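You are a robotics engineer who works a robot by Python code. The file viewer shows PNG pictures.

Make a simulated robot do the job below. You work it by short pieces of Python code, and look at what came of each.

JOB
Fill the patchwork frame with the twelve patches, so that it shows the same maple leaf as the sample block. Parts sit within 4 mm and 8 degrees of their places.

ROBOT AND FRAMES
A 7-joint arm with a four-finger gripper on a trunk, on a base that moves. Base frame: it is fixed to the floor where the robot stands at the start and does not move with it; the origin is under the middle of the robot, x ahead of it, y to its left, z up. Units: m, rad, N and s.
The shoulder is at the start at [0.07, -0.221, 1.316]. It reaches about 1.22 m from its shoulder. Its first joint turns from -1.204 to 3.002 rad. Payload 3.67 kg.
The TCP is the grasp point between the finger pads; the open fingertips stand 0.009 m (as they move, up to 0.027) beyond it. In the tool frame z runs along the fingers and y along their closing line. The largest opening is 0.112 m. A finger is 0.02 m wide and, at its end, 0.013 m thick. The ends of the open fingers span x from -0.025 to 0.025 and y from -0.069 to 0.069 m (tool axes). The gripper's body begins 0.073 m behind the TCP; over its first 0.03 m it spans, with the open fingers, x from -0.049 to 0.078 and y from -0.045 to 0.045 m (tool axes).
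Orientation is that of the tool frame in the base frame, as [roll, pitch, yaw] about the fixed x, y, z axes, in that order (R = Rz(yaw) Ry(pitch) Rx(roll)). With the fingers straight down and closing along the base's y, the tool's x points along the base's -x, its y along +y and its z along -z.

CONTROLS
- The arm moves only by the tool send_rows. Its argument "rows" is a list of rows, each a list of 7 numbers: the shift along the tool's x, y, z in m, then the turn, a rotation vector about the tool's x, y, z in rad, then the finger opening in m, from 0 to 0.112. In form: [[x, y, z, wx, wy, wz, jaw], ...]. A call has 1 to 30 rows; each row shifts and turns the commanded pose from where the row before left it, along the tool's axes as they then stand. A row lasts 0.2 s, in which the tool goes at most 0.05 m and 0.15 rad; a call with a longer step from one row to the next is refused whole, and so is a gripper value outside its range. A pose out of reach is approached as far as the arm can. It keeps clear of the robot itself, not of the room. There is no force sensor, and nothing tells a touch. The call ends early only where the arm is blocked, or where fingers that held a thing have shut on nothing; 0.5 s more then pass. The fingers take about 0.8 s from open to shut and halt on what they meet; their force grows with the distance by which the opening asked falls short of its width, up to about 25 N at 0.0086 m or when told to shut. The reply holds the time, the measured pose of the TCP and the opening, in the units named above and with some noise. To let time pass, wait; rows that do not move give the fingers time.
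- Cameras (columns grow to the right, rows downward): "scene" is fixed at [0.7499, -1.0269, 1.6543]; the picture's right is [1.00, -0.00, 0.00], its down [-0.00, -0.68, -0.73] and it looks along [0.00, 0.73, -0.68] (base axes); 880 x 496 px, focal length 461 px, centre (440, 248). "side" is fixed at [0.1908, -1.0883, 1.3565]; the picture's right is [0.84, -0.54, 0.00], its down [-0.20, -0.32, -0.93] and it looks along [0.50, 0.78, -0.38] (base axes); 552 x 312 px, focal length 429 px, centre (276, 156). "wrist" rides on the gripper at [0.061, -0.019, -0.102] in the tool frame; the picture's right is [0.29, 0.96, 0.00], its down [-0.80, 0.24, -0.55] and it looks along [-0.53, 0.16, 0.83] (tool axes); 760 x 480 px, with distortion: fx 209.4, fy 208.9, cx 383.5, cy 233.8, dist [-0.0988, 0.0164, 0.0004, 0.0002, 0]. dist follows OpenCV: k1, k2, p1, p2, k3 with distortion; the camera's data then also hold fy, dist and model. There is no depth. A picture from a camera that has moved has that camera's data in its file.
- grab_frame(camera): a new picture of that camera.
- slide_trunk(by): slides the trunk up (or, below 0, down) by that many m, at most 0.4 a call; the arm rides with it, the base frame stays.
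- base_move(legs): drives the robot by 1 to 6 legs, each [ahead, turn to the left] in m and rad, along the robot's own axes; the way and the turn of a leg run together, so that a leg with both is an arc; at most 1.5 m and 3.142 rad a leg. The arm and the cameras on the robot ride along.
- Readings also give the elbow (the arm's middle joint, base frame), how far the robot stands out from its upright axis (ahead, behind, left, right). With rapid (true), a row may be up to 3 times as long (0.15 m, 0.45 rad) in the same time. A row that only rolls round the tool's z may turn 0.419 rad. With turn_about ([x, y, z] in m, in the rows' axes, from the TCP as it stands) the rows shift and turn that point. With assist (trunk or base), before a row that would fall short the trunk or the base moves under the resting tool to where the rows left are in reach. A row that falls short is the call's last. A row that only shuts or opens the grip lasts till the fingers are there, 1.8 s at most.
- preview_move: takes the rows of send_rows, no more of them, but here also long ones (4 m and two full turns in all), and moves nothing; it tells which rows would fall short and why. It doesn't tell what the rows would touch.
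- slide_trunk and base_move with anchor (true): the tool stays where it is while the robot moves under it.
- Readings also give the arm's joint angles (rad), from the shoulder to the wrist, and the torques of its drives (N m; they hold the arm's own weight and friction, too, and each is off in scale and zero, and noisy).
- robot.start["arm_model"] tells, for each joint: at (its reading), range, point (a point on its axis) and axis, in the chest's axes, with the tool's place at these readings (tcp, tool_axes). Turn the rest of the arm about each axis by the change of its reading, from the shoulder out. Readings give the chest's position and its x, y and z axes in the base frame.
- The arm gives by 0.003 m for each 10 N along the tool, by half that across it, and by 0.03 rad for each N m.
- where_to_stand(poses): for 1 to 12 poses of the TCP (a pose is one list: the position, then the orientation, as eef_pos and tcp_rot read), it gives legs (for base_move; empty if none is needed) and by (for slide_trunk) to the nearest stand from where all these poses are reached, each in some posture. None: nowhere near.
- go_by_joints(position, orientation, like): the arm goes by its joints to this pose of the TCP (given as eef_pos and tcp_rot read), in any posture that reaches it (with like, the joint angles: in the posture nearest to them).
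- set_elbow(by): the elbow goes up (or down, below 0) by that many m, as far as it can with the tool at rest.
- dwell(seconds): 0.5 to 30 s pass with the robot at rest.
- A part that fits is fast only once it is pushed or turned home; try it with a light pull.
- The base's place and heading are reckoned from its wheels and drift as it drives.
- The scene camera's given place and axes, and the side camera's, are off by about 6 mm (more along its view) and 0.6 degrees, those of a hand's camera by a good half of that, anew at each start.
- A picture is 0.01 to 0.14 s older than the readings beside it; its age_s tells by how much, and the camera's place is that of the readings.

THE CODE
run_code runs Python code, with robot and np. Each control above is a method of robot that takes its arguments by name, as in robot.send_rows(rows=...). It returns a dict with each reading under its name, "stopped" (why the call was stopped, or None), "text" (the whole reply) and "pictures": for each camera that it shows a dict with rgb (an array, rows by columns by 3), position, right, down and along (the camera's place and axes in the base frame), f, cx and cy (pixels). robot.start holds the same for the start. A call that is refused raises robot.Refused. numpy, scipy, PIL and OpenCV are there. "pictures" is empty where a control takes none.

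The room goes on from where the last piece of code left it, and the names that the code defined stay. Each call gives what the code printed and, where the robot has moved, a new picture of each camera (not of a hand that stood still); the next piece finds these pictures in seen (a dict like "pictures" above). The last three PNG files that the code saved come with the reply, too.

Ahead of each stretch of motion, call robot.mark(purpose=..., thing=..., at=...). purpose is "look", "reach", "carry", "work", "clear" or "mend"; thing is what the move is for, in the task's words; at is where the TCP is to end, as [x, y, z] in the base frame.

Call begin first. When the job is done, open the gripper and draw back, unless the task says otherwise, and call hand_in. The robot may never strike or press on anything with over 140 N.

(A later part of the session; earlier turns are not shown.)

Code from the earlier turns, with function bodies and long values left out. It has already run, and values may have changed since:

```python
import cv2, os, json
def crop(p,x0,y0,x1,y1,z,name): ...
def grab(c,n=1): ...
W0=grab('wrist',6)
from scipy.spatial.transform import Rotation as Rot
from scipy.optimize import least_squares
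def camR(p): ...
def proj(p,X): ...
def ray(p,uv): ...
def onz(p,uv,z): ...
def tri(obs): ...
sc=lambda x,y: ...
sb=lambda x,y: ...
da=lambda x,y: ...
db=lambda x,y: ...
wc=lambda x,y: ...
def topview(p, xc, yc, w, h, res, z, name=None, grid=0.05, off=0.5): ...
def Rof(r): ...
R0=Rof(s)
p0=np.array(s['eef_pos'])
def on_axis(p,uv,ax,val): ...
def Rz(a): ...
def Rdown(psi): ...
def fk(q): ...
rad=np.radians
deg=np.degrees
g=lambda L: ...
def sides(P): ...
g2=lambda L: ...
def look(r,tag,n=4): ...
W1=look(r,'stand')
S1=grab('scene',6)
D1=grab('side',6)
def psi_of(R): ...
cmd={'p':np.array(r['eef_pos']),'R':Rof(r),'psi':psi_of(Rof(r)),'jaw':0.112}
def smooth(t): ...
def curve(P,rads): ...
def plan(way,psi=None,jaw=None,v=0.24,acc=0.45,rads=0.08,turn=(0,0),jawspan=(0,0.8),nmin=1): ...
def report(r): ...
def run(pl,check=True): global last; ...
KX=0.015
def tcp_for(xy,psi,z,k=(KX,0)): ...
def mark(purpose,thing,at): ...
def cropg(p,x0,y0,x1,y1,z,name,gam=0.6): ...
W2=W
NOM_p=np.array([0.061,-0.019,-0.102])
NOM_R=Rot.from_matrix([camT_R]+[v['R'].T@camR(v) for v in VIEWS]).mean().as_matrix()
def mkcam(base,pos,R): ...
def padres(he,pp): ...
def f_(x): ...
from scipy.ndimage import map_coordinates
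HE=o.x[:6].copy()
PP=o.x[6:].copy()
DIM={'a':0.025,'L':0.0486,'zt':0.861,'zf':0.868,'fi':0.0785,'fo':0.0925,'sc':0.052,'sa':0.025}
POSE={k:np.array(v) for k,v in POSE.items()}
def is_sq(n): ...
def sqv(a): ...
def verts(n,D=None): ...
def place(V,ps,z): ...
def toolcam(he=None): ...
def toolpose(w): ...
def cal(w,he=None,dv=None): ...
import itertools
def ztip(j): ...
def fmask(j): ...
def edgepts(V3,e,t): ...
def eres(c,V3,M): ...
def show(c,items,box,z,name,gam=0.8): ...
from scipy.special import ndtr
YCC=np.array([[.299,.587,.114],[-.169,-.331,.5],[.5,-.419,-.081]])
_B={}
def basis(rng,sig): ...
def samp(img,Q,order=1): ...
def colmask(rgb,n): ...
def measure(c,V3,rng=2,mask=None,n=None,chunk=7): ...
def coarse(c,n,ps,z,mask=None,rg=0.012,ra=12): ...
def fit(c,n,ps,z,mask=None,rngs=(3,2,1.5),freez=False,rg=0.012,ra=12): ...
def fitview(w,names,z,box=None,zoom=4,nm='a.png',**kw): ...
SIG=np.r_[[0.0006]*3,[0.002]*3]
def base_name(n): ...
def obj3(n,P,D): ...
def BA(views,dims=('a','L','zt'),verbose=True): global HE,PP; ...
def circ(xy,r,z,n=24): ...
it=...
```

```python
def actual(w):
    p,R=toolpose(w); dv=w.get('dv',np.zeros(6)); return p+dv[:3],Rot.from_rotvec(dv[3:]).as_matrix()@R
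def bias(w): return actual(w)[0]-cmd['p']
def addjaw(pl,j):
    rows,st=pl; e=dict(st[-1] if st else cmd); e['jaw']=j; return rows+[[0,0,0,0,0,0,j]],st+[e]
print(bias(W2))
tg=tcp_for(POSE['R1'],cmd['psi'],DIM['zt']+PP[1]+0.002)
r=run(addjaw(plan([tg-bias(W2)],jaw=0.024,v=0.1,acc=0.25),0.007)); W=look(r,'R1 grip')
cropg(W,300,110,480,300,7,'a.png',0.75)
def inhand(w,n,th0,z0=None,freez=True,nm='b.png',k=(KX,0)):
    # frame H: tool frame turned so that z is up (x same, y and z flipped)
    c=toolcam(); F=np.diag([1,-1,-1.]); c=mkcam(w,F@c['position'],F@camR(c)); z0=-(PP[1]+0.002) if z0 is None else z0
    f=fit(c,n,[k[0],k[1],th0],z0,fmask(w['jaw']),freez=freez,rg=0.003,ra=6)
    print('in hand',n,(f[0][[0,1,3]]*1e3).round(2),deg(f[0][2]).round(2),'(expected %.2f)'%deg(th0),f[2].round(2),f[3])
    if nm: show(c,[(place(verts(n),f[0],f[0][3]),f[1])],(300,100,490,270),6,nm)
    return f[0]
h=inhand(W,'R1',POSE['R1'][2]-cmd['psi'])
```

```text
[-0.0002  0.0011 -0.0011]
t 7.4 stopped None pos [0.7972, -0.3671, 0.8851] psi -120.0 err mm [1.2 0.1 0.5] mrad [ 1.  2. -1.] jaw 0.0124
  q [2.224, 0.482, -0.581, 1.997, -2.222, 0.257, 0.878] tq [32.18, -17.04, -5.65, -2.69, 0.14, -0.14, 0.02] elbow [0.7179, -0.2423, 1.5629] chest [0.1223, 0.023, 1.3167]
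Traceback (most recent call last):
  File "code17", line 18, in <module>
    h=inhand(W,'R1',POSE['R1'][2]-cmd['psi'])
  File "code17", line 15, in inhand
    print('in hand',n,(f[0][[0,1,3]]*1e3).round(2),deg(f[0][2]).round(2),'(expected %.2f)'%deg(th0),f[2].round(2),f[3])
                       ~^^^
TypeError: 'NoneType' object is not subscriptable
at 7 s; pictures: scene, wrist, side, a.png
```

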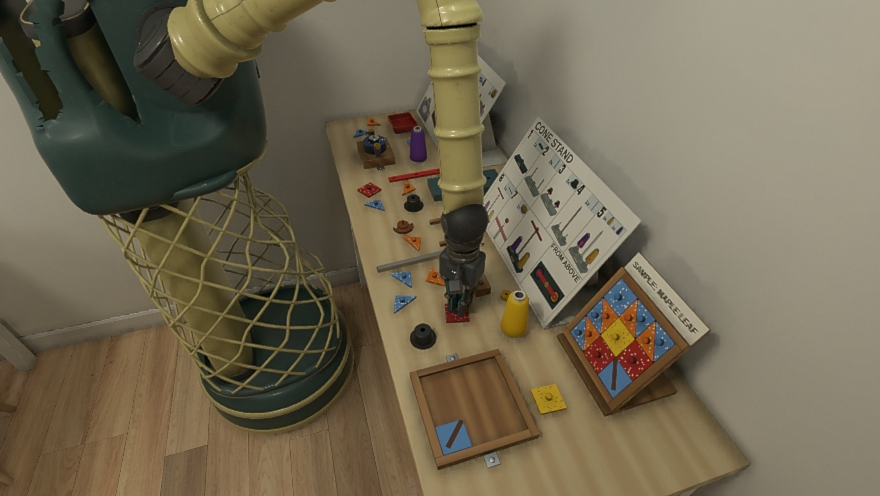

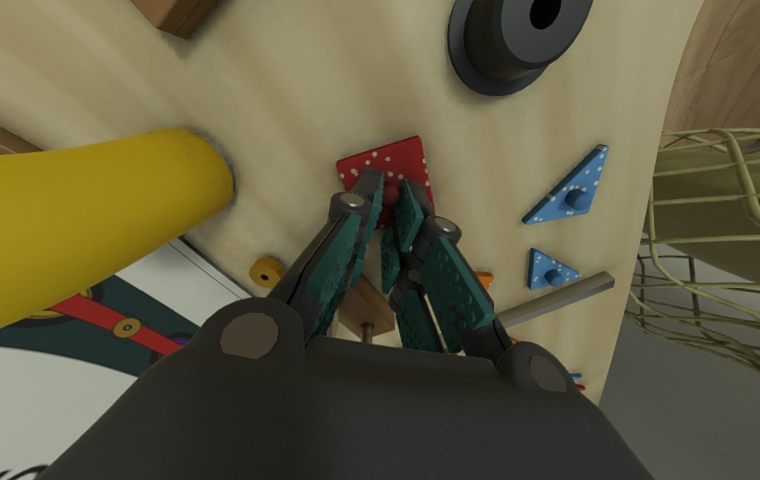

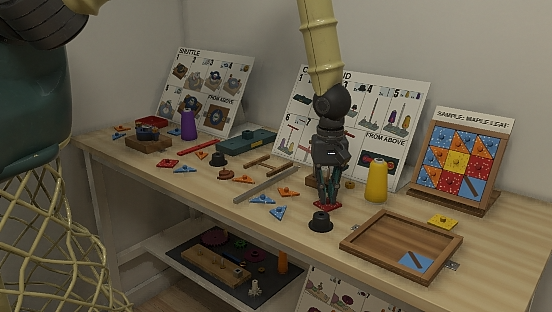

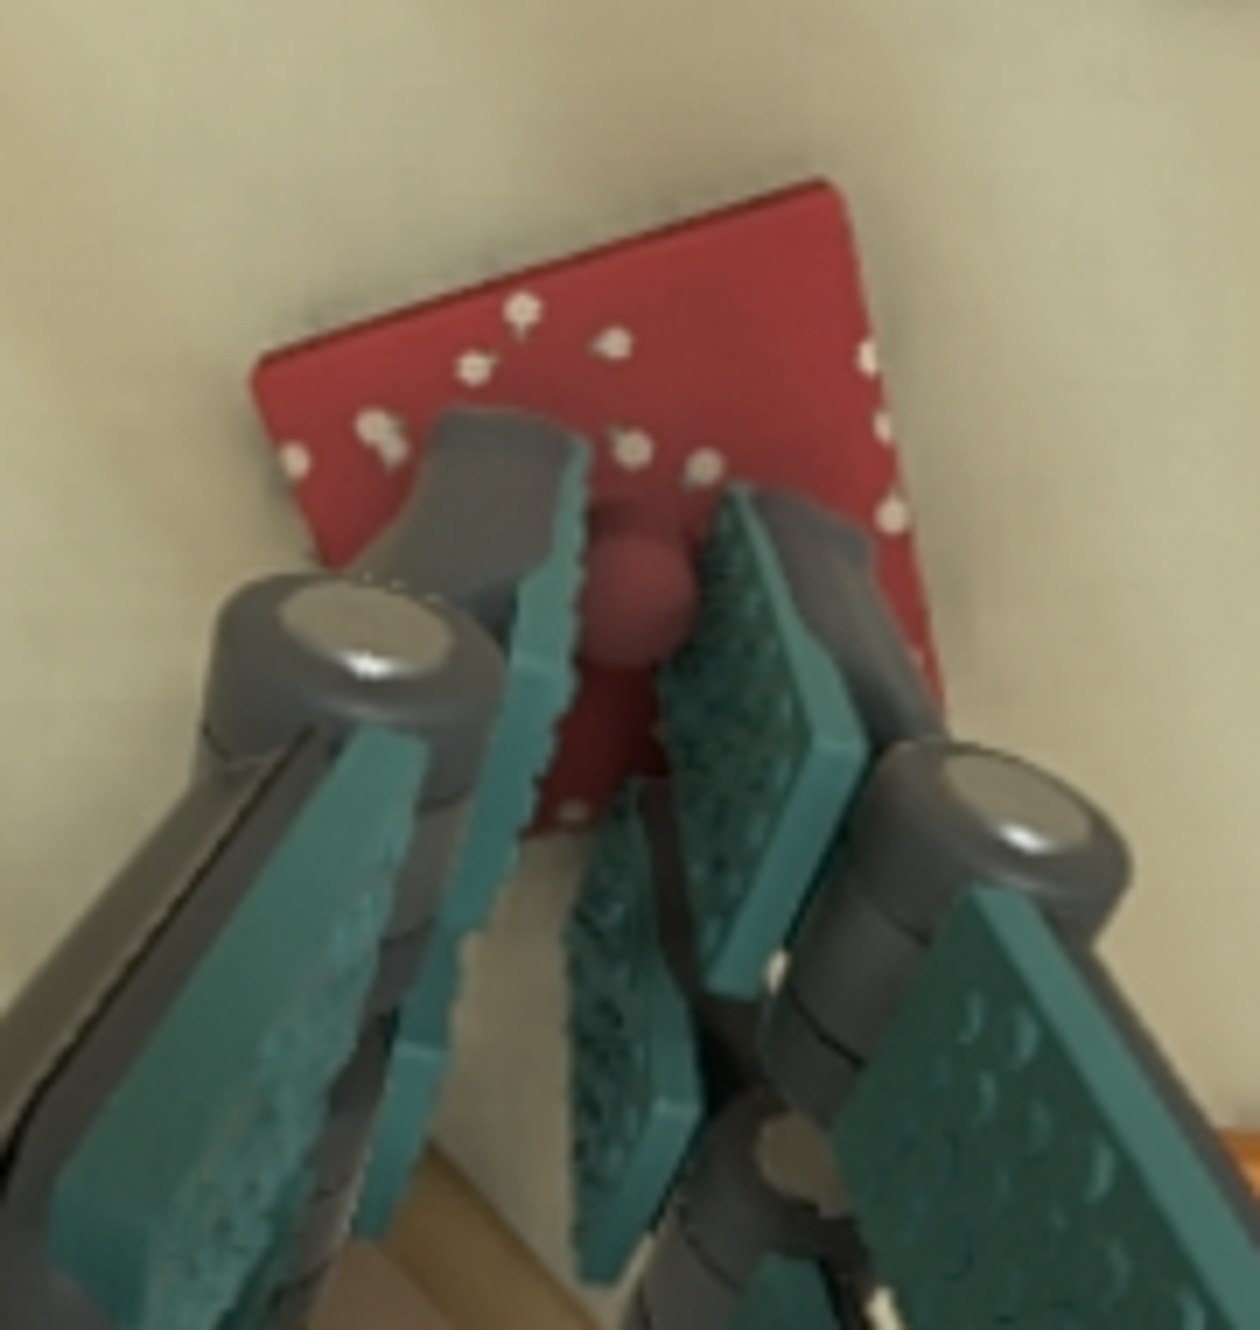

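```python
m=fmask(W['jaw']); a=W['rgb'].copy(); a[m>0]=a[m>0]//2+np.array([0,0,100],np.uint8); crop(a,250,100,550,340,4,'a.png')
print(W['rgb'][150,400],W['rgb'][160,380],POSE['R1'],cmd['psi'],KX)
print(fitview(W,['R1','B1','B2'],DIM['zt'],(300,100,620,310),4,'b.png',freez=True,rg=0.003,ra=4))
```

```text
[116  34  31] [108  35  31] [ 0.7883 -0.3791  0.0613] -2.0943951023931953 0.015
R1 grip R1 [ 0.7894 -0.3806  0.0589  0.8584] 3.4 0.02 [ 3  0  5 12]
R1 grip B1 [ 0.6679 -0.3489  2.3463  0.8583] 134.4 0.03 [10 15  7]
R1 grip B2 [ 0.6685 -0.2755  0.8832  0.8592] 50.6 0.07 [5 7 5]
{'R1': array([ 0.7894, -0.3806,  0.0589,  0.8584]), 'B1': array([ 0.6679, -0.3489,  2.3463,  0.8583]), 'B2': array([ 0.6685, -0.2755,  0.8832,  0.8592])}
at 7 s; pictures: a.png, b.png
```

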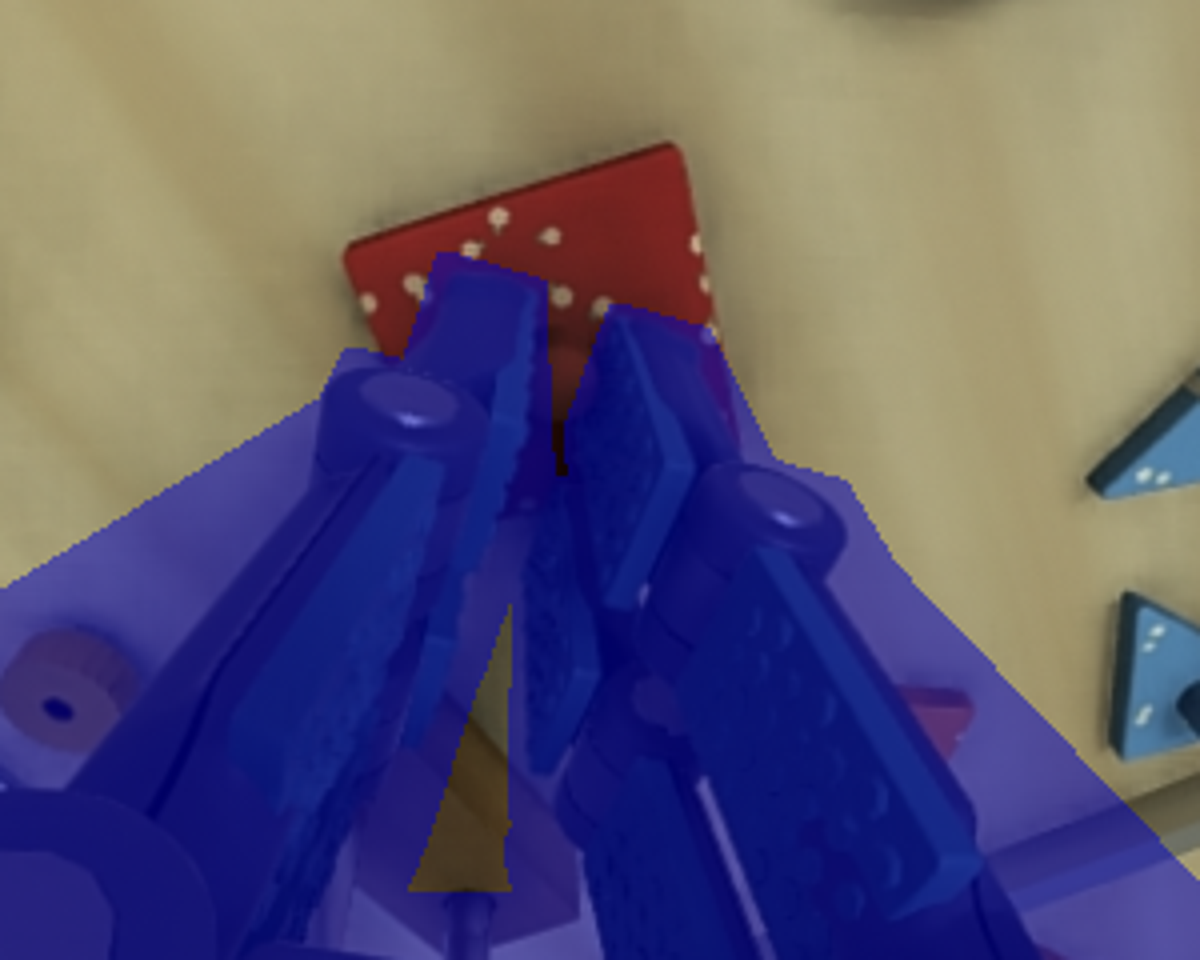

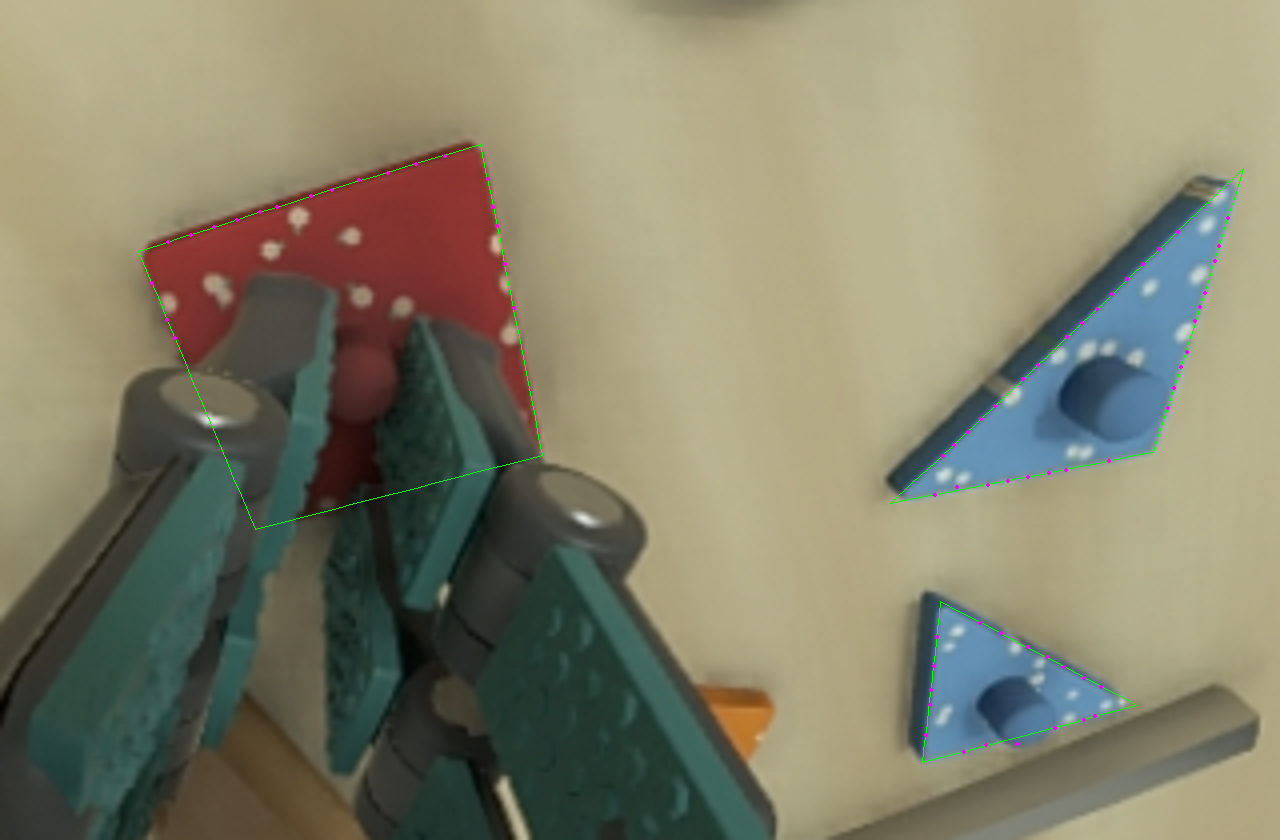

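```python
W3=W; W3['M'].pop('R1')
def fmask(j):
    m=np.zeros((480,760),np.uint8); c=toolcam(); zt=ztip(j); h=j/2
    def hull(P): cv2.fillConvexPoly(m,cv2.convexHull((proj(c,np.array(P))-.5).round().astype(np.int32)),1)
    for sx in(1,-1):
        for sy in(1,-1):
            B=lambda xs,ys,zs:[(sx*x,sy*y,z) for x,y,z in itertools.product(xs,ys,zs)]
            hull(B((0.005,0.025),(h,h+0.006),(zt,))+B((0.005,0.025),(h,h+0.012),(zt-0.005,zt-0.05)))
            hull(B((0.003,0.027),(h+0.003,h+0.0145),(zt-0.046,zt-0.06)))
            hull(B((0.003,0.025),(h,h+0.0145),(zt-0.055,))+B((0.003,0.025),(0.010,0.026),(-0.064,)))
    m[325:]=1
    return cv2.dilate(m,np.ones((3,3),np.uint8))
m=fmask(W['jaw']); a=W['rgb'].copy(); a[m>0]=a[m>0]//2+np.array([0,0,100],np.uint8); crop(a,200,100,600,380,3,'a.png')
c=toolcam(); F=np.diag([1,-1,-1.]); c=mkcam(W,F@c['position'],F@camR(c)); print(c['position'],camR(c))
ps=coarse(c,'R1',[KX,0,POSE['R1'][2]-cmd['psi']],-0.027,m,0.003,6); print(ps,deg(ps[2]))
print(measure(c,place(verts('R1'),ps,-0.027),3,m,'R1'))
```

```text
[0.0604 0.0173 0.0957] [[ 0.2854 -0.7992 -0.5291]
 [-0.9584 -0.2376 -0.1581]
 [ 0.0007  0.5522 -0.8337]]
[0.017  0.001  2.0858] 119.5100698155034
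[[  0.       0.1891 338.6678 171.995   -0.9482   0.3177   0.3   ]
 [  0.       0.2712 344.0944 177.4813  -0.948    0.3183   2.3   ]
 [  0.       0.3533 343.678  184.7166  -0.9478   0.3189   0.    ]
 [  0.       0.4237 345.7524 189.936   -0.9476   0.3194   0.6   ]
 [  2.       0.3051 431.5976 192.4774   0.9932  -0.1167   0.    ]
 [  2.       0.3719 430.6133 187.5515   0.993   -0.1178   0.    ]
 [  2.       0.5056 428.4812 177.3288   0.9927  -0.1203   0.    ]
 [  2.       0.539  428.1576 174.664    0.9927  -0.1209   0.    ]
 [  2.       0.6504 426.3411 165.6214   0.9924  -0.1231   0.    ]
 [  3.       0.0996 415.2318 137.4583  -0.2189  -0.9758   1.4   ]
 [  3.       0.1787 408.2245 139.8608  -0.2217  -0.9751   1.8   ]
 [  3.       0.2578 401.212  142.0815  -0.2246  -0.9745   1.8   ]
 [  3.       0.3369 394.1517 143.9245  -0.2274  -0.9738   1.4   ]
 [  3.       0.5445 375.7241 148.3003  -0.2347  -0.9721   0.3   ]]
at 7 s; pictures: a.png
```

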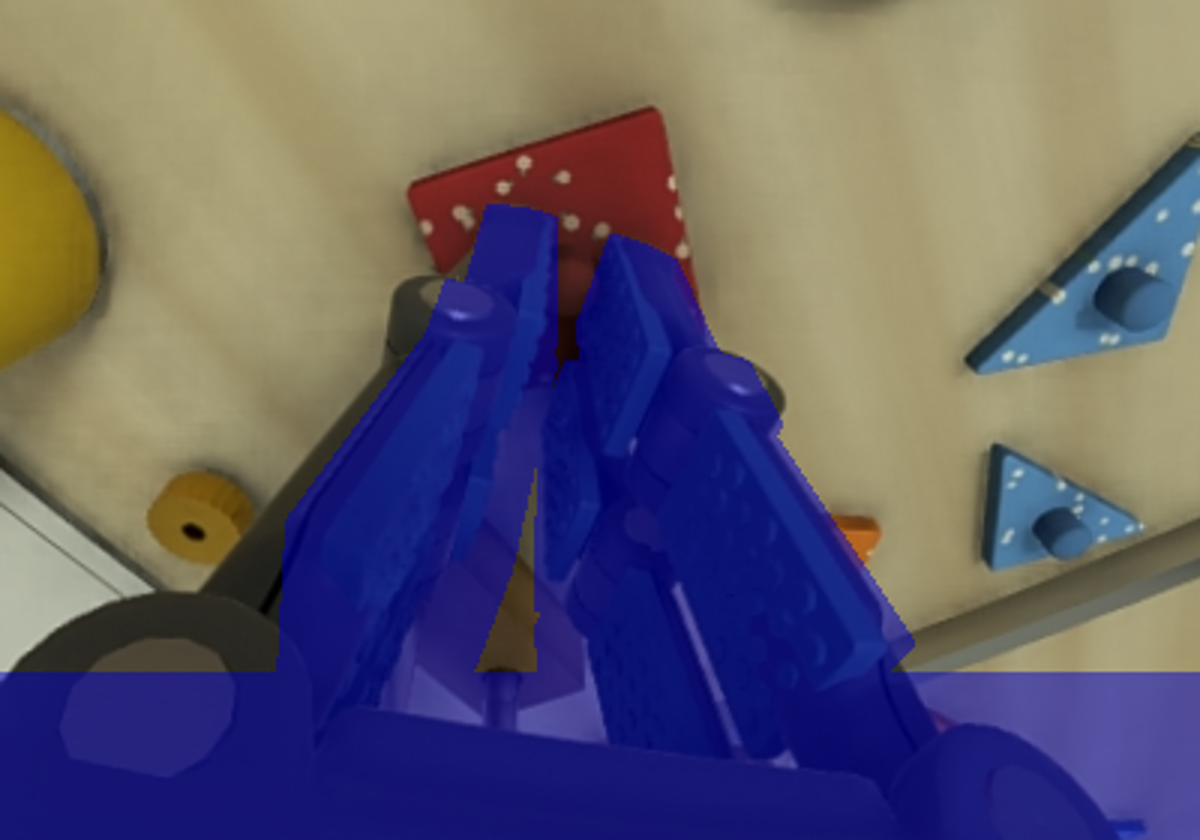

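```python
def fmask(j):
    m=np.zeros((480,760),np.uint8); c=toolcam(); zt=ztip(j); h=j/2
    def hull(P): cv2.fillConvexPoly(m,cv2.convexHull((proj(c,np.array(P))-.5).round().astype(np.int32)),1)
    for sx in(1,-1):
        for sy in(1,-1):
            B=lambda xs,ys,zs:[(sx*x,sy*y,z) for x,y,z in itertools.product(xs,ys,zs)]
            hull(B((0.005,0.025),(h,h+0.006),(zt,))+B((0.005,0.025),(h,h+0.012),(zt-0.005,))+B((0.005,0.025),(h,h+0.015),(zt-0.05,)))
            hull(B((0.003,0.027),(h+0.003,h+0.019),(zt-0.048,zt-0.058)))
            hull(B((0.003,0.025),(h,h+0.018),(zt-0.055,))+B((0.003,0.025),(0.010,0.033),(-0.064,)))
    m[325:]=1; m[295:,:330]=1
    return cv2.dilate(m,np.ones((3,3),np.uint8))
def coarse(c,n,ps,z,mask=None,rg=0.012,ra=12):
    cm=colmask(c['rgb'],n).astype(np.float32)*2-1
    if mask is not None: cm[mask>0]=0
    cm=cv2.GaussianBlur(cm,(0,0),1.0); V=verts(n); cen=V.mean(0); t=np.linspace(0,1,20)[:-1]
    B=np.concatenate([V[e]*(1-t)[:,None]+V[(e+1)%len(V)]*t[:,None] for e in range(len(V))])-cen
    Pt=np.concatenate([B*k for k in(.65,.86,.96,1.04,1.14,1.35)])+cen; wt=np.repeat([1,1,1,-1,-1,-.5],len(B)); best=(-1e9,)
    G=np.array([(a,b,0) for a in np.arange(-rg,rg+1e-6,0.001) for b in np.arange(-rg,rg+1e-6,0.001)])
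    for da in rad(np.arange(-ra,ra+.1,2)):
        X=place(Pt,np.array(ps)+[0,0,da],z-0.001)[None]+G[:,None]; uv=proj(c,X.reshape(-1,3))-.5
        sc_=map_coordinates(cm,[uv[:,1],uv[:,0]],order=1).reshape(len(G),-1)@wt; k=sc_.argmax()
        if sc_[k]>best[0]: best=(sc_[k],np.array(ps)+G[k]+[0,0,da])
    return best[1]
# frame in the views so far
def frame_meas(w,rng=2,parts=('Fi','Fo','Fs'),extra=None):
    c=cal(w); m=fmask(w['jaw']) if 'dist' in w else None
    if extra is not None: m=extra if m is None else (m|extra)
    for n in parts:
        V3=obj3(n,POSE,DIM); M=measure(c,V3,rng,m,n)
        if M is not None and n=='Fi':  # only edges whose inner wall is seen
            e=M[:,0].astype(int); tg=V3[(e+1)%4]-V3[e]; nr=np.c_[tg[:,1],-tg[:,0],0*e]; nr/=np.linalg.norm(nr,axis=1)[:,None]
            d=c['position']-edgepts(V3,e,M[:,1]); M=M[(nr*d).sum(1)/d[:,2]>0.12]
        if M is not None and len(M): w.setdefault('M',{})[n]=M
        else: w.setdefault('M',{}).pop(n,None)
def showM(w,box,z,nm,extra=[]): show(cal(w),[(obj3(n,POSE,DIM),M) for n,M in w['M'].items()]+extra,box,z,nm)
DIM['zf']=DIM['zt']+0.007; DIM['zp']=DIM['zt']+0.006
I=onz(cal(S1),g([(150,332),(757,167),(1030,752),(350,966)]),DIM['zf']); POSE['F'][:2]=I.mean(0)[:2]; print(POSE['F'],sides(I))
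for rn in (2,1.5):
    for w in (S1,D1,W0,W1,W2): frame_meas(w,rn)
    BA([W0,W1,W2,W3,S1,D1],dims=('a','L','zt','zf','fi','fo','sa','sc'),verbose=rn<2)
showM(S1,(400,335,580,480),7,'a.png'); showM(W1,(20,0,300,140),5,'c.png')
h=inhand(W,'R1',POSE['R1'][2]-cmd['psi'])
```

```text
[ 0.8091 -0.596   0.295 ] [0.157  0.158  0.1567 0.1581]
HE [-0.8   1.91  9.51  0.33  4.8   3.28] +- [0.31 0.25 0.75 1.47 1.75 1.47] PP [10.57 28.17 15.04  9.86  0.34]
{'a': (25.23, 0.07), 'L': (49.92, 0.15), 'zt': (853.66, 0.45), 'zf': (863.38, 0.4), 'fi': (77.73, 0.21), 'fo': (93.06, 0.24), 'sa': (25.32, 0.12), 'sc': (52.16, 0.26)}
{'B1': [0.6675, -0.3487, 134.3], 'B2': [0.6677, -0.2743, 50.6], 'B3': [0.5749, 0.0065, 65.4], 'F': [0.809, -0.5973, 16.9], 'O1': [0.7395, -0.274, -154.1], 'O2': [0.6866, -0.1478, 39.5], 'O3': [0.6603, 0.0867, -4.8], 'R1': [0.7882, -0.3791, 3.5], 'R2': [0.5483, 0.0786, 46.8], 'Y': [0.9535, -0.587, 13.3]}
HE [-0.75  1.82  9.79 -0.33  3.83  3.11] +- [0.31 0.24 0.72 1.38 1.68 1.45] PP [10.72 28.27 15.04  9.85  0.31]
{'a': (25.23, 0.07), 'L': (49.91, 0.14), 'zt': (853.43, 0.43), 'zf': (863.01, 0.39), 'fi': (78.41, 0.21), 'fo': (92.96, 0.23), 'sa': (25.34, 0.13), 'sc': (52.05, 0.25)}
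start [ 0.9 -0.6  0.1 -0.6 -0.   2.5] {'R1': 0.14, 'B1': 0.11, 'B2': 0.17, 'O1': 0.11, 'R2': 0.15, 'Fo': 0.05}
stand [-0.1 -0.2  0.3  0.7  0.3  0.5] {'R1': 0.08, 'B1': 0.23, 'B2': 0.1, 'O1': 0.1, 'O2': 0.1, 'Y': 0.06, 'B3': 0.13, 'R2': 0.08, 'O3': 0.11, 'Fi': 0.15, 'Fo': 0.29}
R1 hover [ 0.1  0.3  0.1  1.2  0.  -0.7] {'R1': 0.03, 'B1': 0.05, 'B2': 0.09, 'Fo': 0.1}
R1 grip [ 0.   0.  -0.8 -2.  -1.4 -0.5] {'B1': 0.04, 'B2': 0.07}
scene [ 1.9  2.4 -9.2  3.7  3.1 -0.3] {'R1': 0.22, 'B1': 0.07, 'B2': 0.16, 'O1': 0.06, 'O2': 0.14, 'Y': 0.05, 'B3': 0.09, 'O3': 0.1, 'Fi': 0.06, 'Fo': 0.19, 'Fs': 0.1}
side [-4.4 -5.4  4.5  0.9  8.7  0.9] {'R1': 0.35, 'Y': 0.15, 'Fi': 0.14, 'Fo': 0.1, 'Fs': 0.12}
{'B1': [0.6677, -0.3485, 134.4], 'B2': [0.6678, -0.2741, 50.7], 'B3': [0.5749, 0.0069, 65.4], 'F': [0.8085, -0.5972, 17.0], 'O1': [0.7397, -0.2738, -154.1], 'O2': [0.6866, -0.1475, 39.5], 'O3': [0.6603, 0.0874, -4.7], 'R1': [0.7883, -0.3788, 3.5], 'R2': [0.5481, 0.0793, 46.8], 'Y': [0.9536, -0.5864, 13.2]}
in hand R1 [ 14.77   0.33 -30.19] 123.38 (expected 123.49) 0.05 [ 4  0  6 12]
at 7 s; pictures: a.png, c.png, b.png
```

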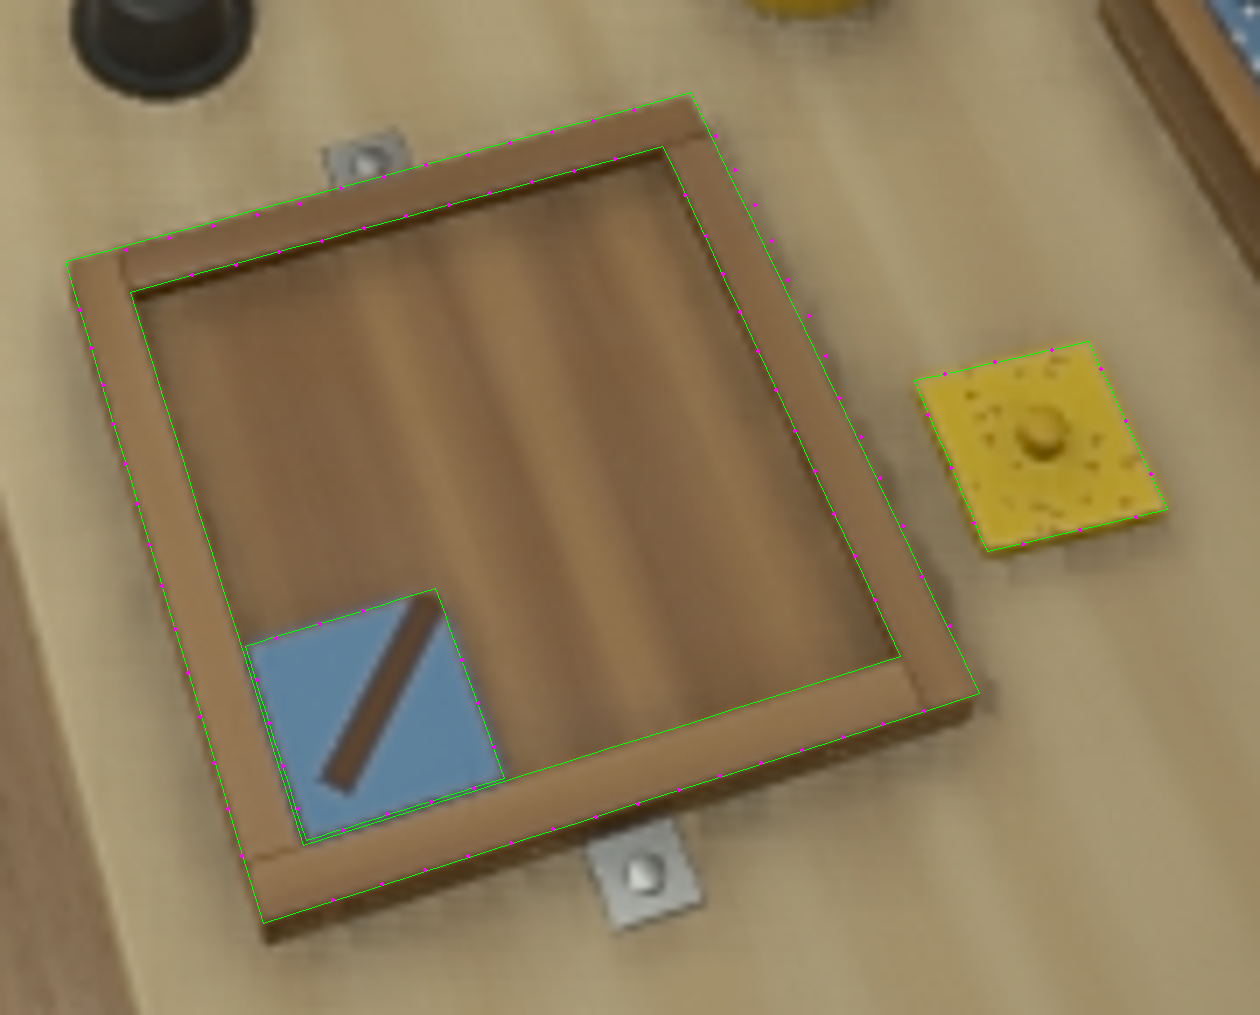

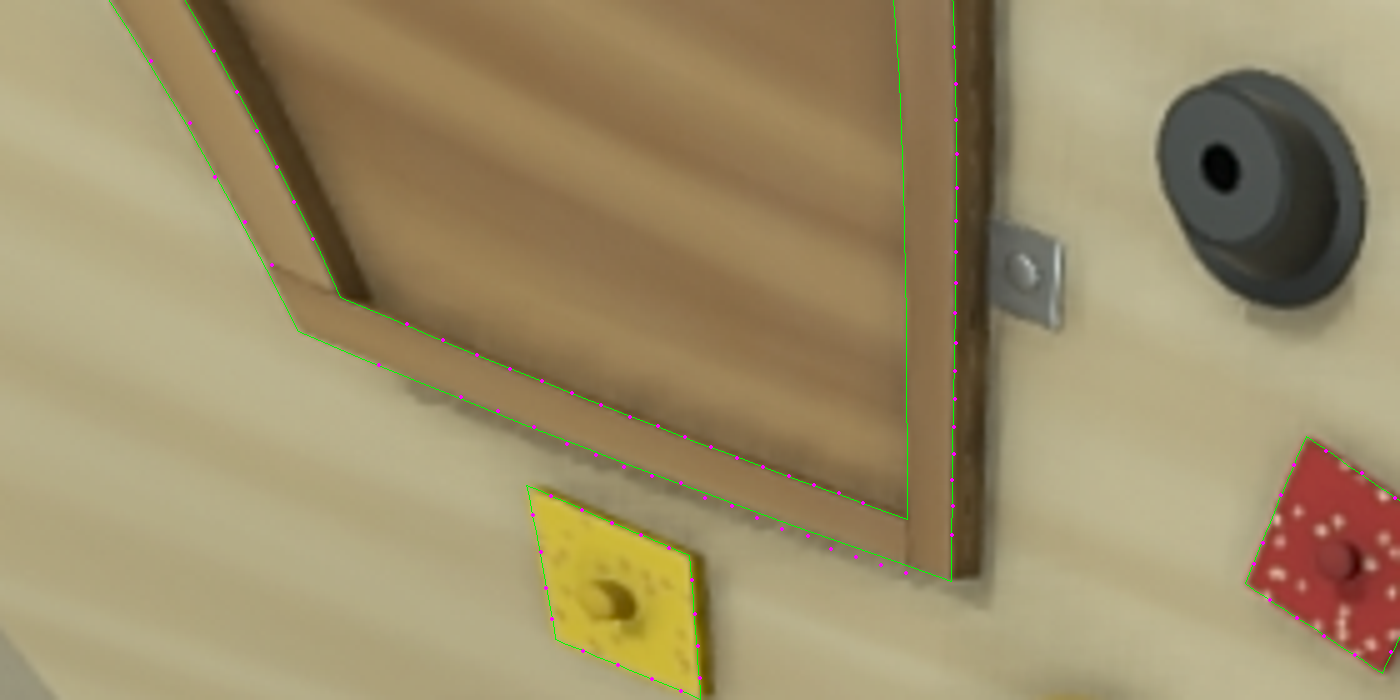

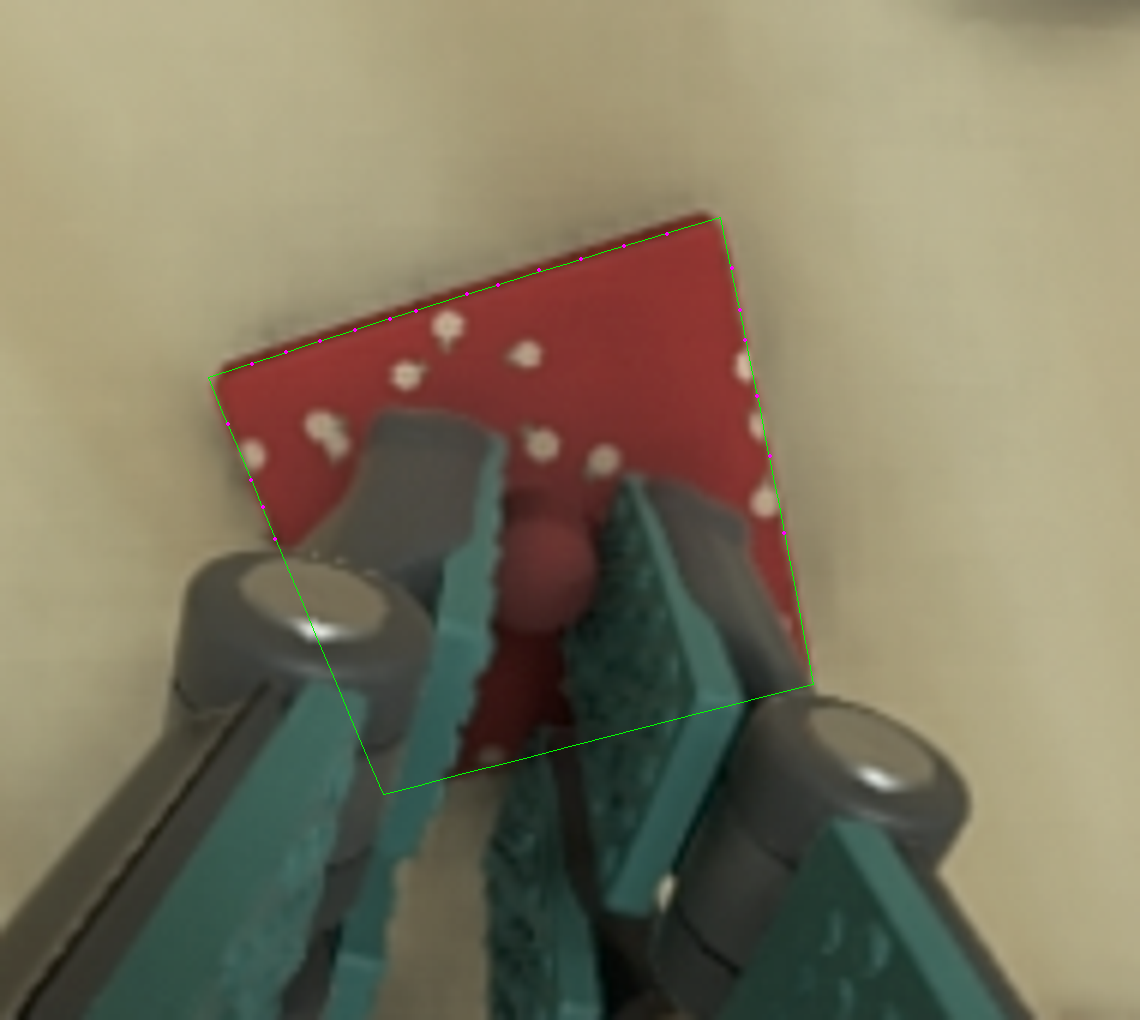

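```python
ALLD=('a','L','zt','zf','zp','fi','fo','sa','sc')
BA([W0,W1,W2,W3,S1,D1],dims=ALLD,verbose=False)
h=inhand(W3,'R1',POSE['R1'][2]-cmd['psi'],nm=None); print('bias',bias(W3)*1e3)
def f2b(q): F=POSE['F']; return np.r_[F[:2]+Rz(F[2])[:2,:2]@np.array(q[:2]),F[2]+q[2]]
def b2f(q): F=POSE['F']; return np.r_[Rz(-F[2])[:2,:2]@(np.array(q[:2])-F[:2]),q[2]-F[2]]
def wrap(a,per=2*np.pi): return (a+per/2)%per-per/2
def tool_for(n,h,tgt,ztop,near=None):
    b=f2b(tgt); near=cmd['psi'] if near is None else near
    psi=near+wrap(b[2]-h[2]-near,np.pi/2 if is_sq(n) else 2*np.pi)
    return tcp_for(b,psi,ztop-h[3],h[:2]),psi
tg,psi=tool_for('R1',h,[0.0003,-0.0517,0],DIM['zf']+0.005+0.006)
mark('carry','red square patch',tg-[0,0,0.012])
r=run(plan([cmd['p']+[0,0,0.06],tg+[0,0,0.04],tg],psi,rads=0.06,turn=(0.02,0.02))); W=look(r,'R1 over')
h2=inhand(W,'R1',h[2],nm=None)
show(cal(W),[(obj3(n,POSE,DIM),None) for n in('Fi','Fo','Fs')],(180,40,640,360),3.3,'a.png')
```

```text
HE [-0.7   1.78  6.43 -0.55  3.94  3.  ] +- [0.31 0.24 1.72 1.38 1.68 1.45] PP [ 7.46 25.04 15.05  9.86  0.36]
{'a': (25.19, 0.07), 'L': (49.83, 0.15), 'zt': (857.33, 1.85), 'zf': (866.94, 1.85), 'zp': (866.63, 1.88), 'fi': (78.25, 0.22), 'fo': (92.83, 0.24), 'sa': (25.29, 0.13), 'sc': (52.08, 0.25)}
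{'B1': [0.6678, -0.3486, 134.4], 'B2': [0.6679, -0.2743, 50.7], 'B3': [0.575, 0.0062, 65.4], 'F': [0.8084, -0.5968, 17.0], 'O1': [0.7396, -0.274, -154.1], 'O2': [0.6867, -0.1479, 39.5], 'O3': [0.6603, 0.0866, -4.6], 'R1': [0.7882, -0.3789, 3.5], 'R2': [0.5483, 0.0784, 46.8], 'Y': [0.9533, -0.586, 13.2]}
in hand R1 [ 14.91   0.37 -26.58] 123.4 (expected 123.49) 0.02 [ 4  0  6 12]
bias [ 0.482  -0.2757  0.1718]
t 10.7 stopped None pos [0.8282, -0.6281, 0.9079] psi -106.4 err mm [-0.2  3.9  3.4] mrad [-1. -0. -5.] jaw 0.0124
  q [2.192, 0.691, -0.867, 1.616, -2.395, 0.588, 0.607] tq [28.81, -24.13, -8.98, -7.64, 0.08, 0.02, 0.09] elbow [0.7082, -0.3491, 1.5187] chest [0.1263, 0.0163, 1.3161]
in hand R1 [ 14.94   0.33 -26.39] 123.33 (expected 123.40) 0.04 [ 2  0  7 12]
at 11 s; pictures: scene, wrist, side, a.png
```

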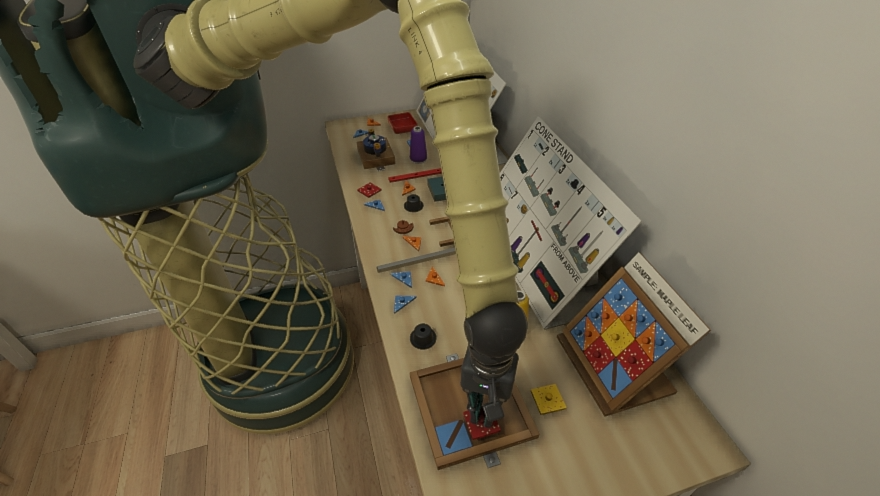

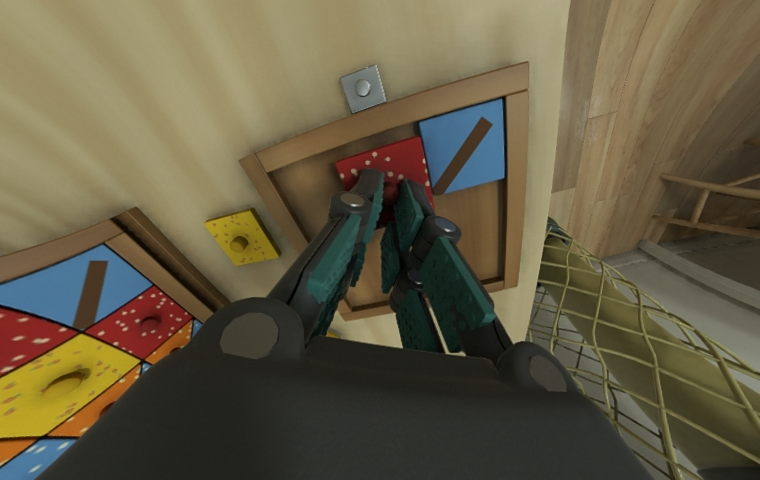

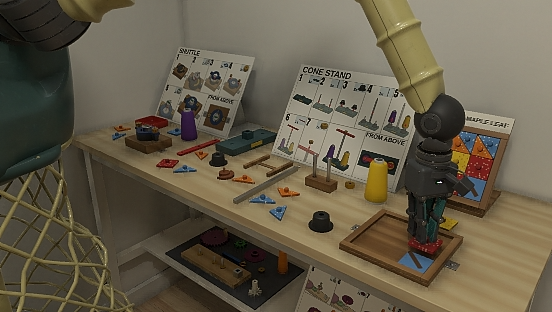

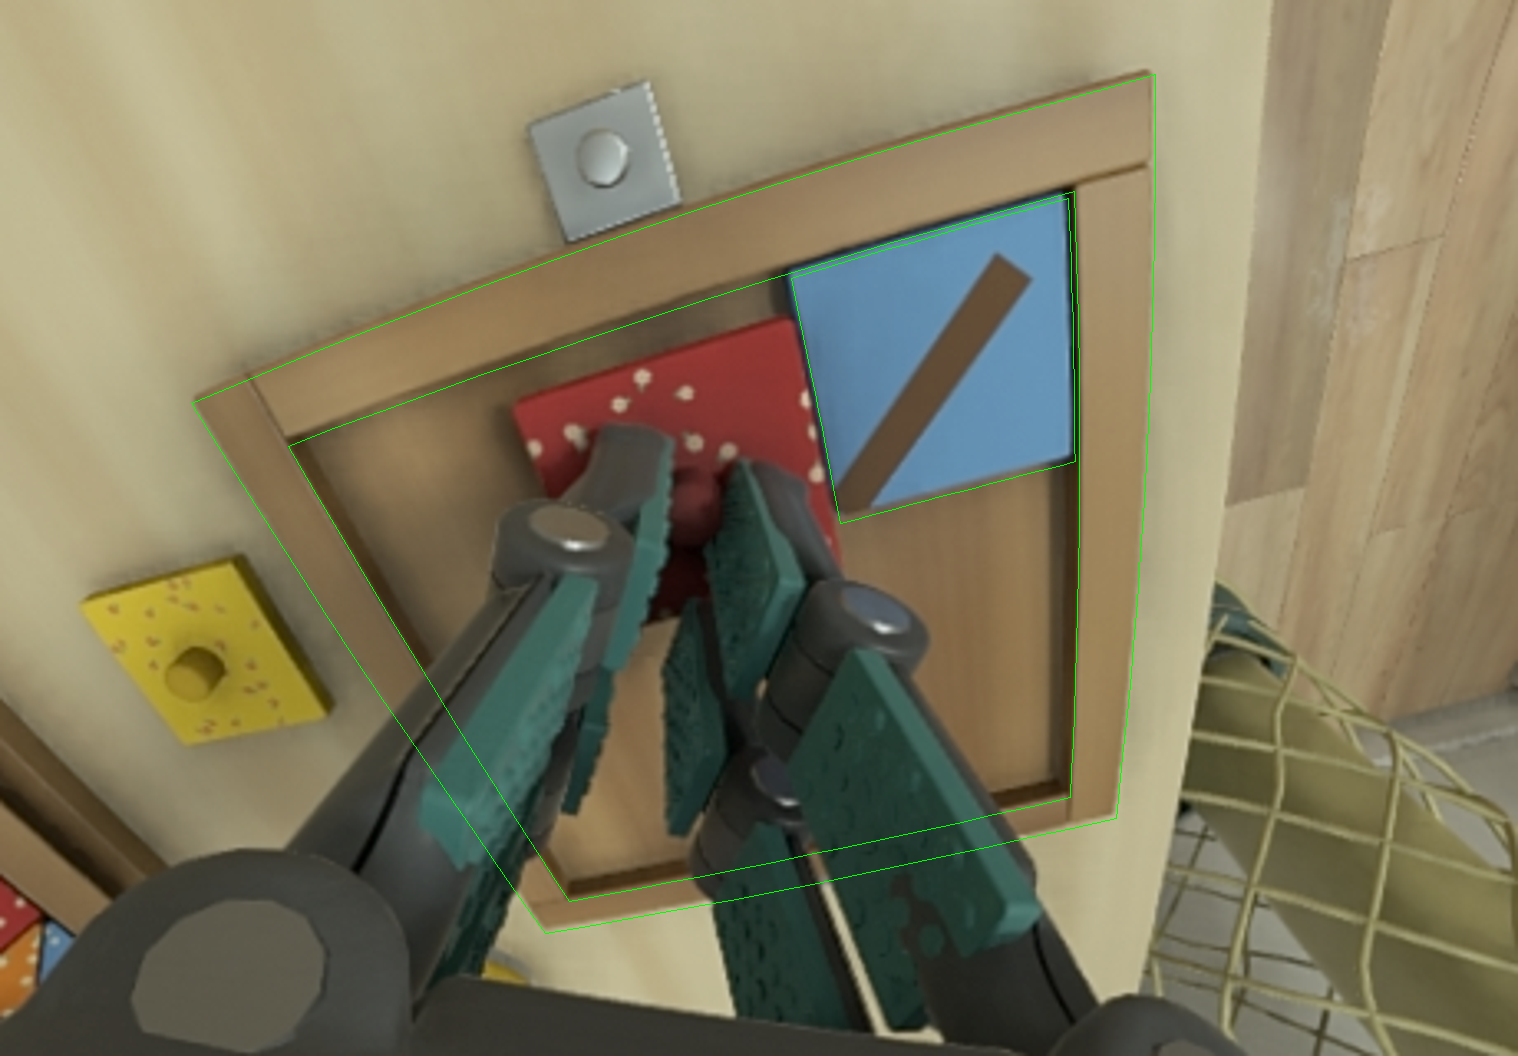

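```python
print(r['text'])
def campose(w): R=camR(w)@NOM_R.T; return w['position']-R@NOM_p,R
for w in (r['pictures']['wrist'],W,seen['wrist'],grab('wrist')): print((campose(w)[0]-cmd['p'])*1e3,Rot.from_matrix(campose(w)[1]@cmd['R'].T).as_rotvec()*1e3,w['age_s'])
Fh=np.diag([1,-1,-1.])
def heldmask(n,h):
    m=np.zeros((480,760),np.uint8); X=np.r_[place(verts(n),h,h[3]),place(verts(n),h,h[3]-0.005)]
    cv2.fillConvexPoly(m,cv2.convexHull((proj(toolcam(),X@Fh)-.5).round().astype(np.int32)),1); return cv2.dilate(m,np.ones((3,3),np.uint8))
def relocate(w):
    f=lambda dv:np.r_[np.concatenate([eres(cal(w,None,dv),obj3(n,POSE,DIM),M) for n,M in w['M'].items()])/0.25,dv/(2*SIG)]
    w['dv']=least_squares(f,w.get('dv',np.zeros(6)),loss='soft_l1',x_scale=1e-3).x
W4=W
for rn in (4,2,1.5): frame_meas(W4,rn,extra=heldmask('R1',h)); relocate(W4); print(W4['dv']*1e3)
fitview(W4,['Y'],DIM['zt'],rg=0.003,ra=4)
BA([W0,W1,W2,W3,W4,S1,D1],dims=ALLD)
showM(W4,(195,50,545,335),4.4,'a.png')
```

```text
time_s: 10.7
eef_pos: [0.8282, -0.6281, 0.9079]
tcp_rot: [-3.141, -0.001, -1.862]
grip_width: 0.0124
joint angles: [2.192, 0.691, -0.867, 1.616, -2.395, 0.588, 0.607]
joint torques: [28.81, -24.13, -8.98, -7.64, 0.08, 0.02, 0.09]
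elbow: [0.7082, -0.3491, 1.5187]
joints allow a turn about the tool's z of: [2.618, -3.84]
trunk travel left (down, up): [-0.763, 0.077]
robot x, y, heading: [0.1226, 0.0226, 0.403]
stands out: [0.485, 0.28, 0.3, 0.958]
chest position: [0.1263, 0.0163, 1.3161]
chest axes: [[0.9208, 0.3901, -0.0004], [-0.39, 0.9208, 0.0081], [0.0035, -0.0073, 1.0]]
Traceback (most recent call last):
  File "code22", line 4, in <module>
    for w in (r['pictures']['wrist'],W,seen['wrist'],grab('wrist')): print((campose(w)[0]-cmd['p'])*1e3,Rot.from_matrix(campose(w)[1]@cmd['R'].T).as_rotvec()*1e3,w['age_s'])
              ~~~~~~~~~~~~~^^^^^^^^^
KeyError: 'wrist'
at 11 s; pictures: none, as the robot has not moved
```

```python
def campose(w): R=camR(w)@NOM_R.T; return w['position']-R@NOM_p,R
for w in (W,seen['wrist'],grab('wrist')): print((campose(w)[0]-cmd['p'])*1e3,Rot.from_matrix(campose(w)[1]@cmd['R'].T).as_rotvec()*1e3,w['age_s'])
Fh=np.diag([1,-1,-1.])
def heldmask(n,h):
    m=np.zeros((480,760),np.uint8); X=np.r_[place(verts(n),h,h[3]),place(verts(n),h,h[3]-0.005)]
    cv2.fillConvexPoly(m,cv2.convexHull((proj(toolcam(),X@Fh)-.5).round().astype(np.int32)),1); return cv2.dilate(m,np.ones((3,3),np.uint8))
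def relocate(w):
    f=lambda dv:np.r_[np.concatenate([eres(cal(w,None,dv),obj3(n,POSE,DIM),M) for n,M in w['M'].items()])/0.25,dv/(2*SIG)]
    w['dv']=least_squares(f,w.get('dv',np.zeros(6)),loss='soft_l1',x_scale=1e-3).x
W4=look(r,'R1 over b')
for w in (W,W4):
    for rn in (4,2,1.5): frame_meas(w,rn,extra=heldmask('R1',h)); relocate(w)
    print(w['dv']*1e3,bias(w)*1e3)
fitview(W4,['Y'],DIM['zt'],rg=0.003,ra=4)
BA([W0,W1,W2,W3,W4,S1,D1],dims=ALLD)
showM(W4,(195,50,545,335),4.4,'a.png')
```

```text
[-0.8765  3.8043  3.3303] [-0.7068  1.7268 -5.1976] 0.045
[-0.8765  3.8043  3.3303] [-0.7068  1.7268 -5.1976] 0.045
[-0.8765  3.8043  3.3303] [-0.7068  1.7268 -5.1976] 0.045
[ 0.4436  0.9101  0.6208 -0.1381  8.1663 -1.0524] [-0.0528  4.7459  3.9657]
[ 0.4544  0.9066  0.6306  0.2025  8.2849 -0.9645] [-0.042   4.7424  3.9755]
R1 over b Y [ 0.9538 -0.5865  0.2252  0.8573] 12.9 0.18 [7 5 7 7]
HE [-0.7   1.65  6.39 -1.35  3.72  2.62] +- [0.29 0.21 1.71 1.18 1.36 1.31] PP [ 7.37 24.94 15.05  9.86  0.35]
{'a': (25.22, 0.05), 'L': (49.92, 0.13), 'zt': (857.06, 1.77), 'zf': (866.33, 1.77), 'zp': (865.18, 1.77), 'fi': (78.77, 0.14), 'fo': (92.75, 0.16), 'sa': (25.29, 0.06), 'sc': (51.99, 0.1)}
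start [ 0.8 -0.9  0.1 -1.2 -0.5  1.8] {'R1': 0.13, 'B1': 0.09, 'B2': 0.18, 'O1': 0.12, 'R2': 0.15, 'Fo': 0.04}
stand [-0.1 -0.4  0.4 -0.1 -0.2  0.1] {'R1': 0.08, 'B1': 0.22, 'B2': 0.11, 'O1': 0.1, 'O2': 0.1, 'Y': 0.04, 'B3': 0.13, 'R2': 0.08, 'O3': 0.1, 'Fi': 0.17, 'Fo': 0.17}
R1 hover [ 0.2  0.2  0.3  0.7 -0.4 -0.8] {'R1': 0.03, 'B1': 0.05, 'B2': 0.09, 'Fo': 0.11}
R1 grip [ 0.  -0.  -0.8 -2.3 -1.3 -0.7] {'B1': 0.04, 'B2': 0.06}
R1 over b [-0.1  0.4  0.   0.8  1.9  0.8] {'Fi': 0.13, 'Fo': 0.14, 'Fs': 0.04, 'Y': 0.08}
scene [ 0.3  1.6 -6.1  4.4  1.  -0.3] {'R1': 0.19, 'B1': 0.05, 'B2': 0.15, 'O1': 0.06, 'O2': 0.15, 'Y': 0.06, 'B3': 0.09, 'O3': 0.12, 'Fi': 0.07, 'Fo': 0.11, 'Fs': 0.11}
side [-3.7 -6.8  5.8  3.1  7.9  2.1] {'R1': 0.38, 'Y': 0.19, 'Fi': 0.16, 'Fo': 0.16, 'Fs': 0.26}
{'B1': [0.6677, -0.3487, 134.4], 'B2': [0.6678, -0.2743, 50.7], 'B3': [0.5749, 0.0067, 65.4], 'F': [0.8083, -0.5973, 17.0], 'O1': [0.7397, -0.274, -154.1], 'O2': [0.6867, -0.1476, 39.5], 'O3': [0.6603, 0.0873, -4.6], 'R1': [0.7884, -0.379, 3.5], 'R2': [0.5481, 0.0791, 46.8], 'Y': [0.9537, -0.5864, 13.1]}
at 11 s; pictures: a.png
```

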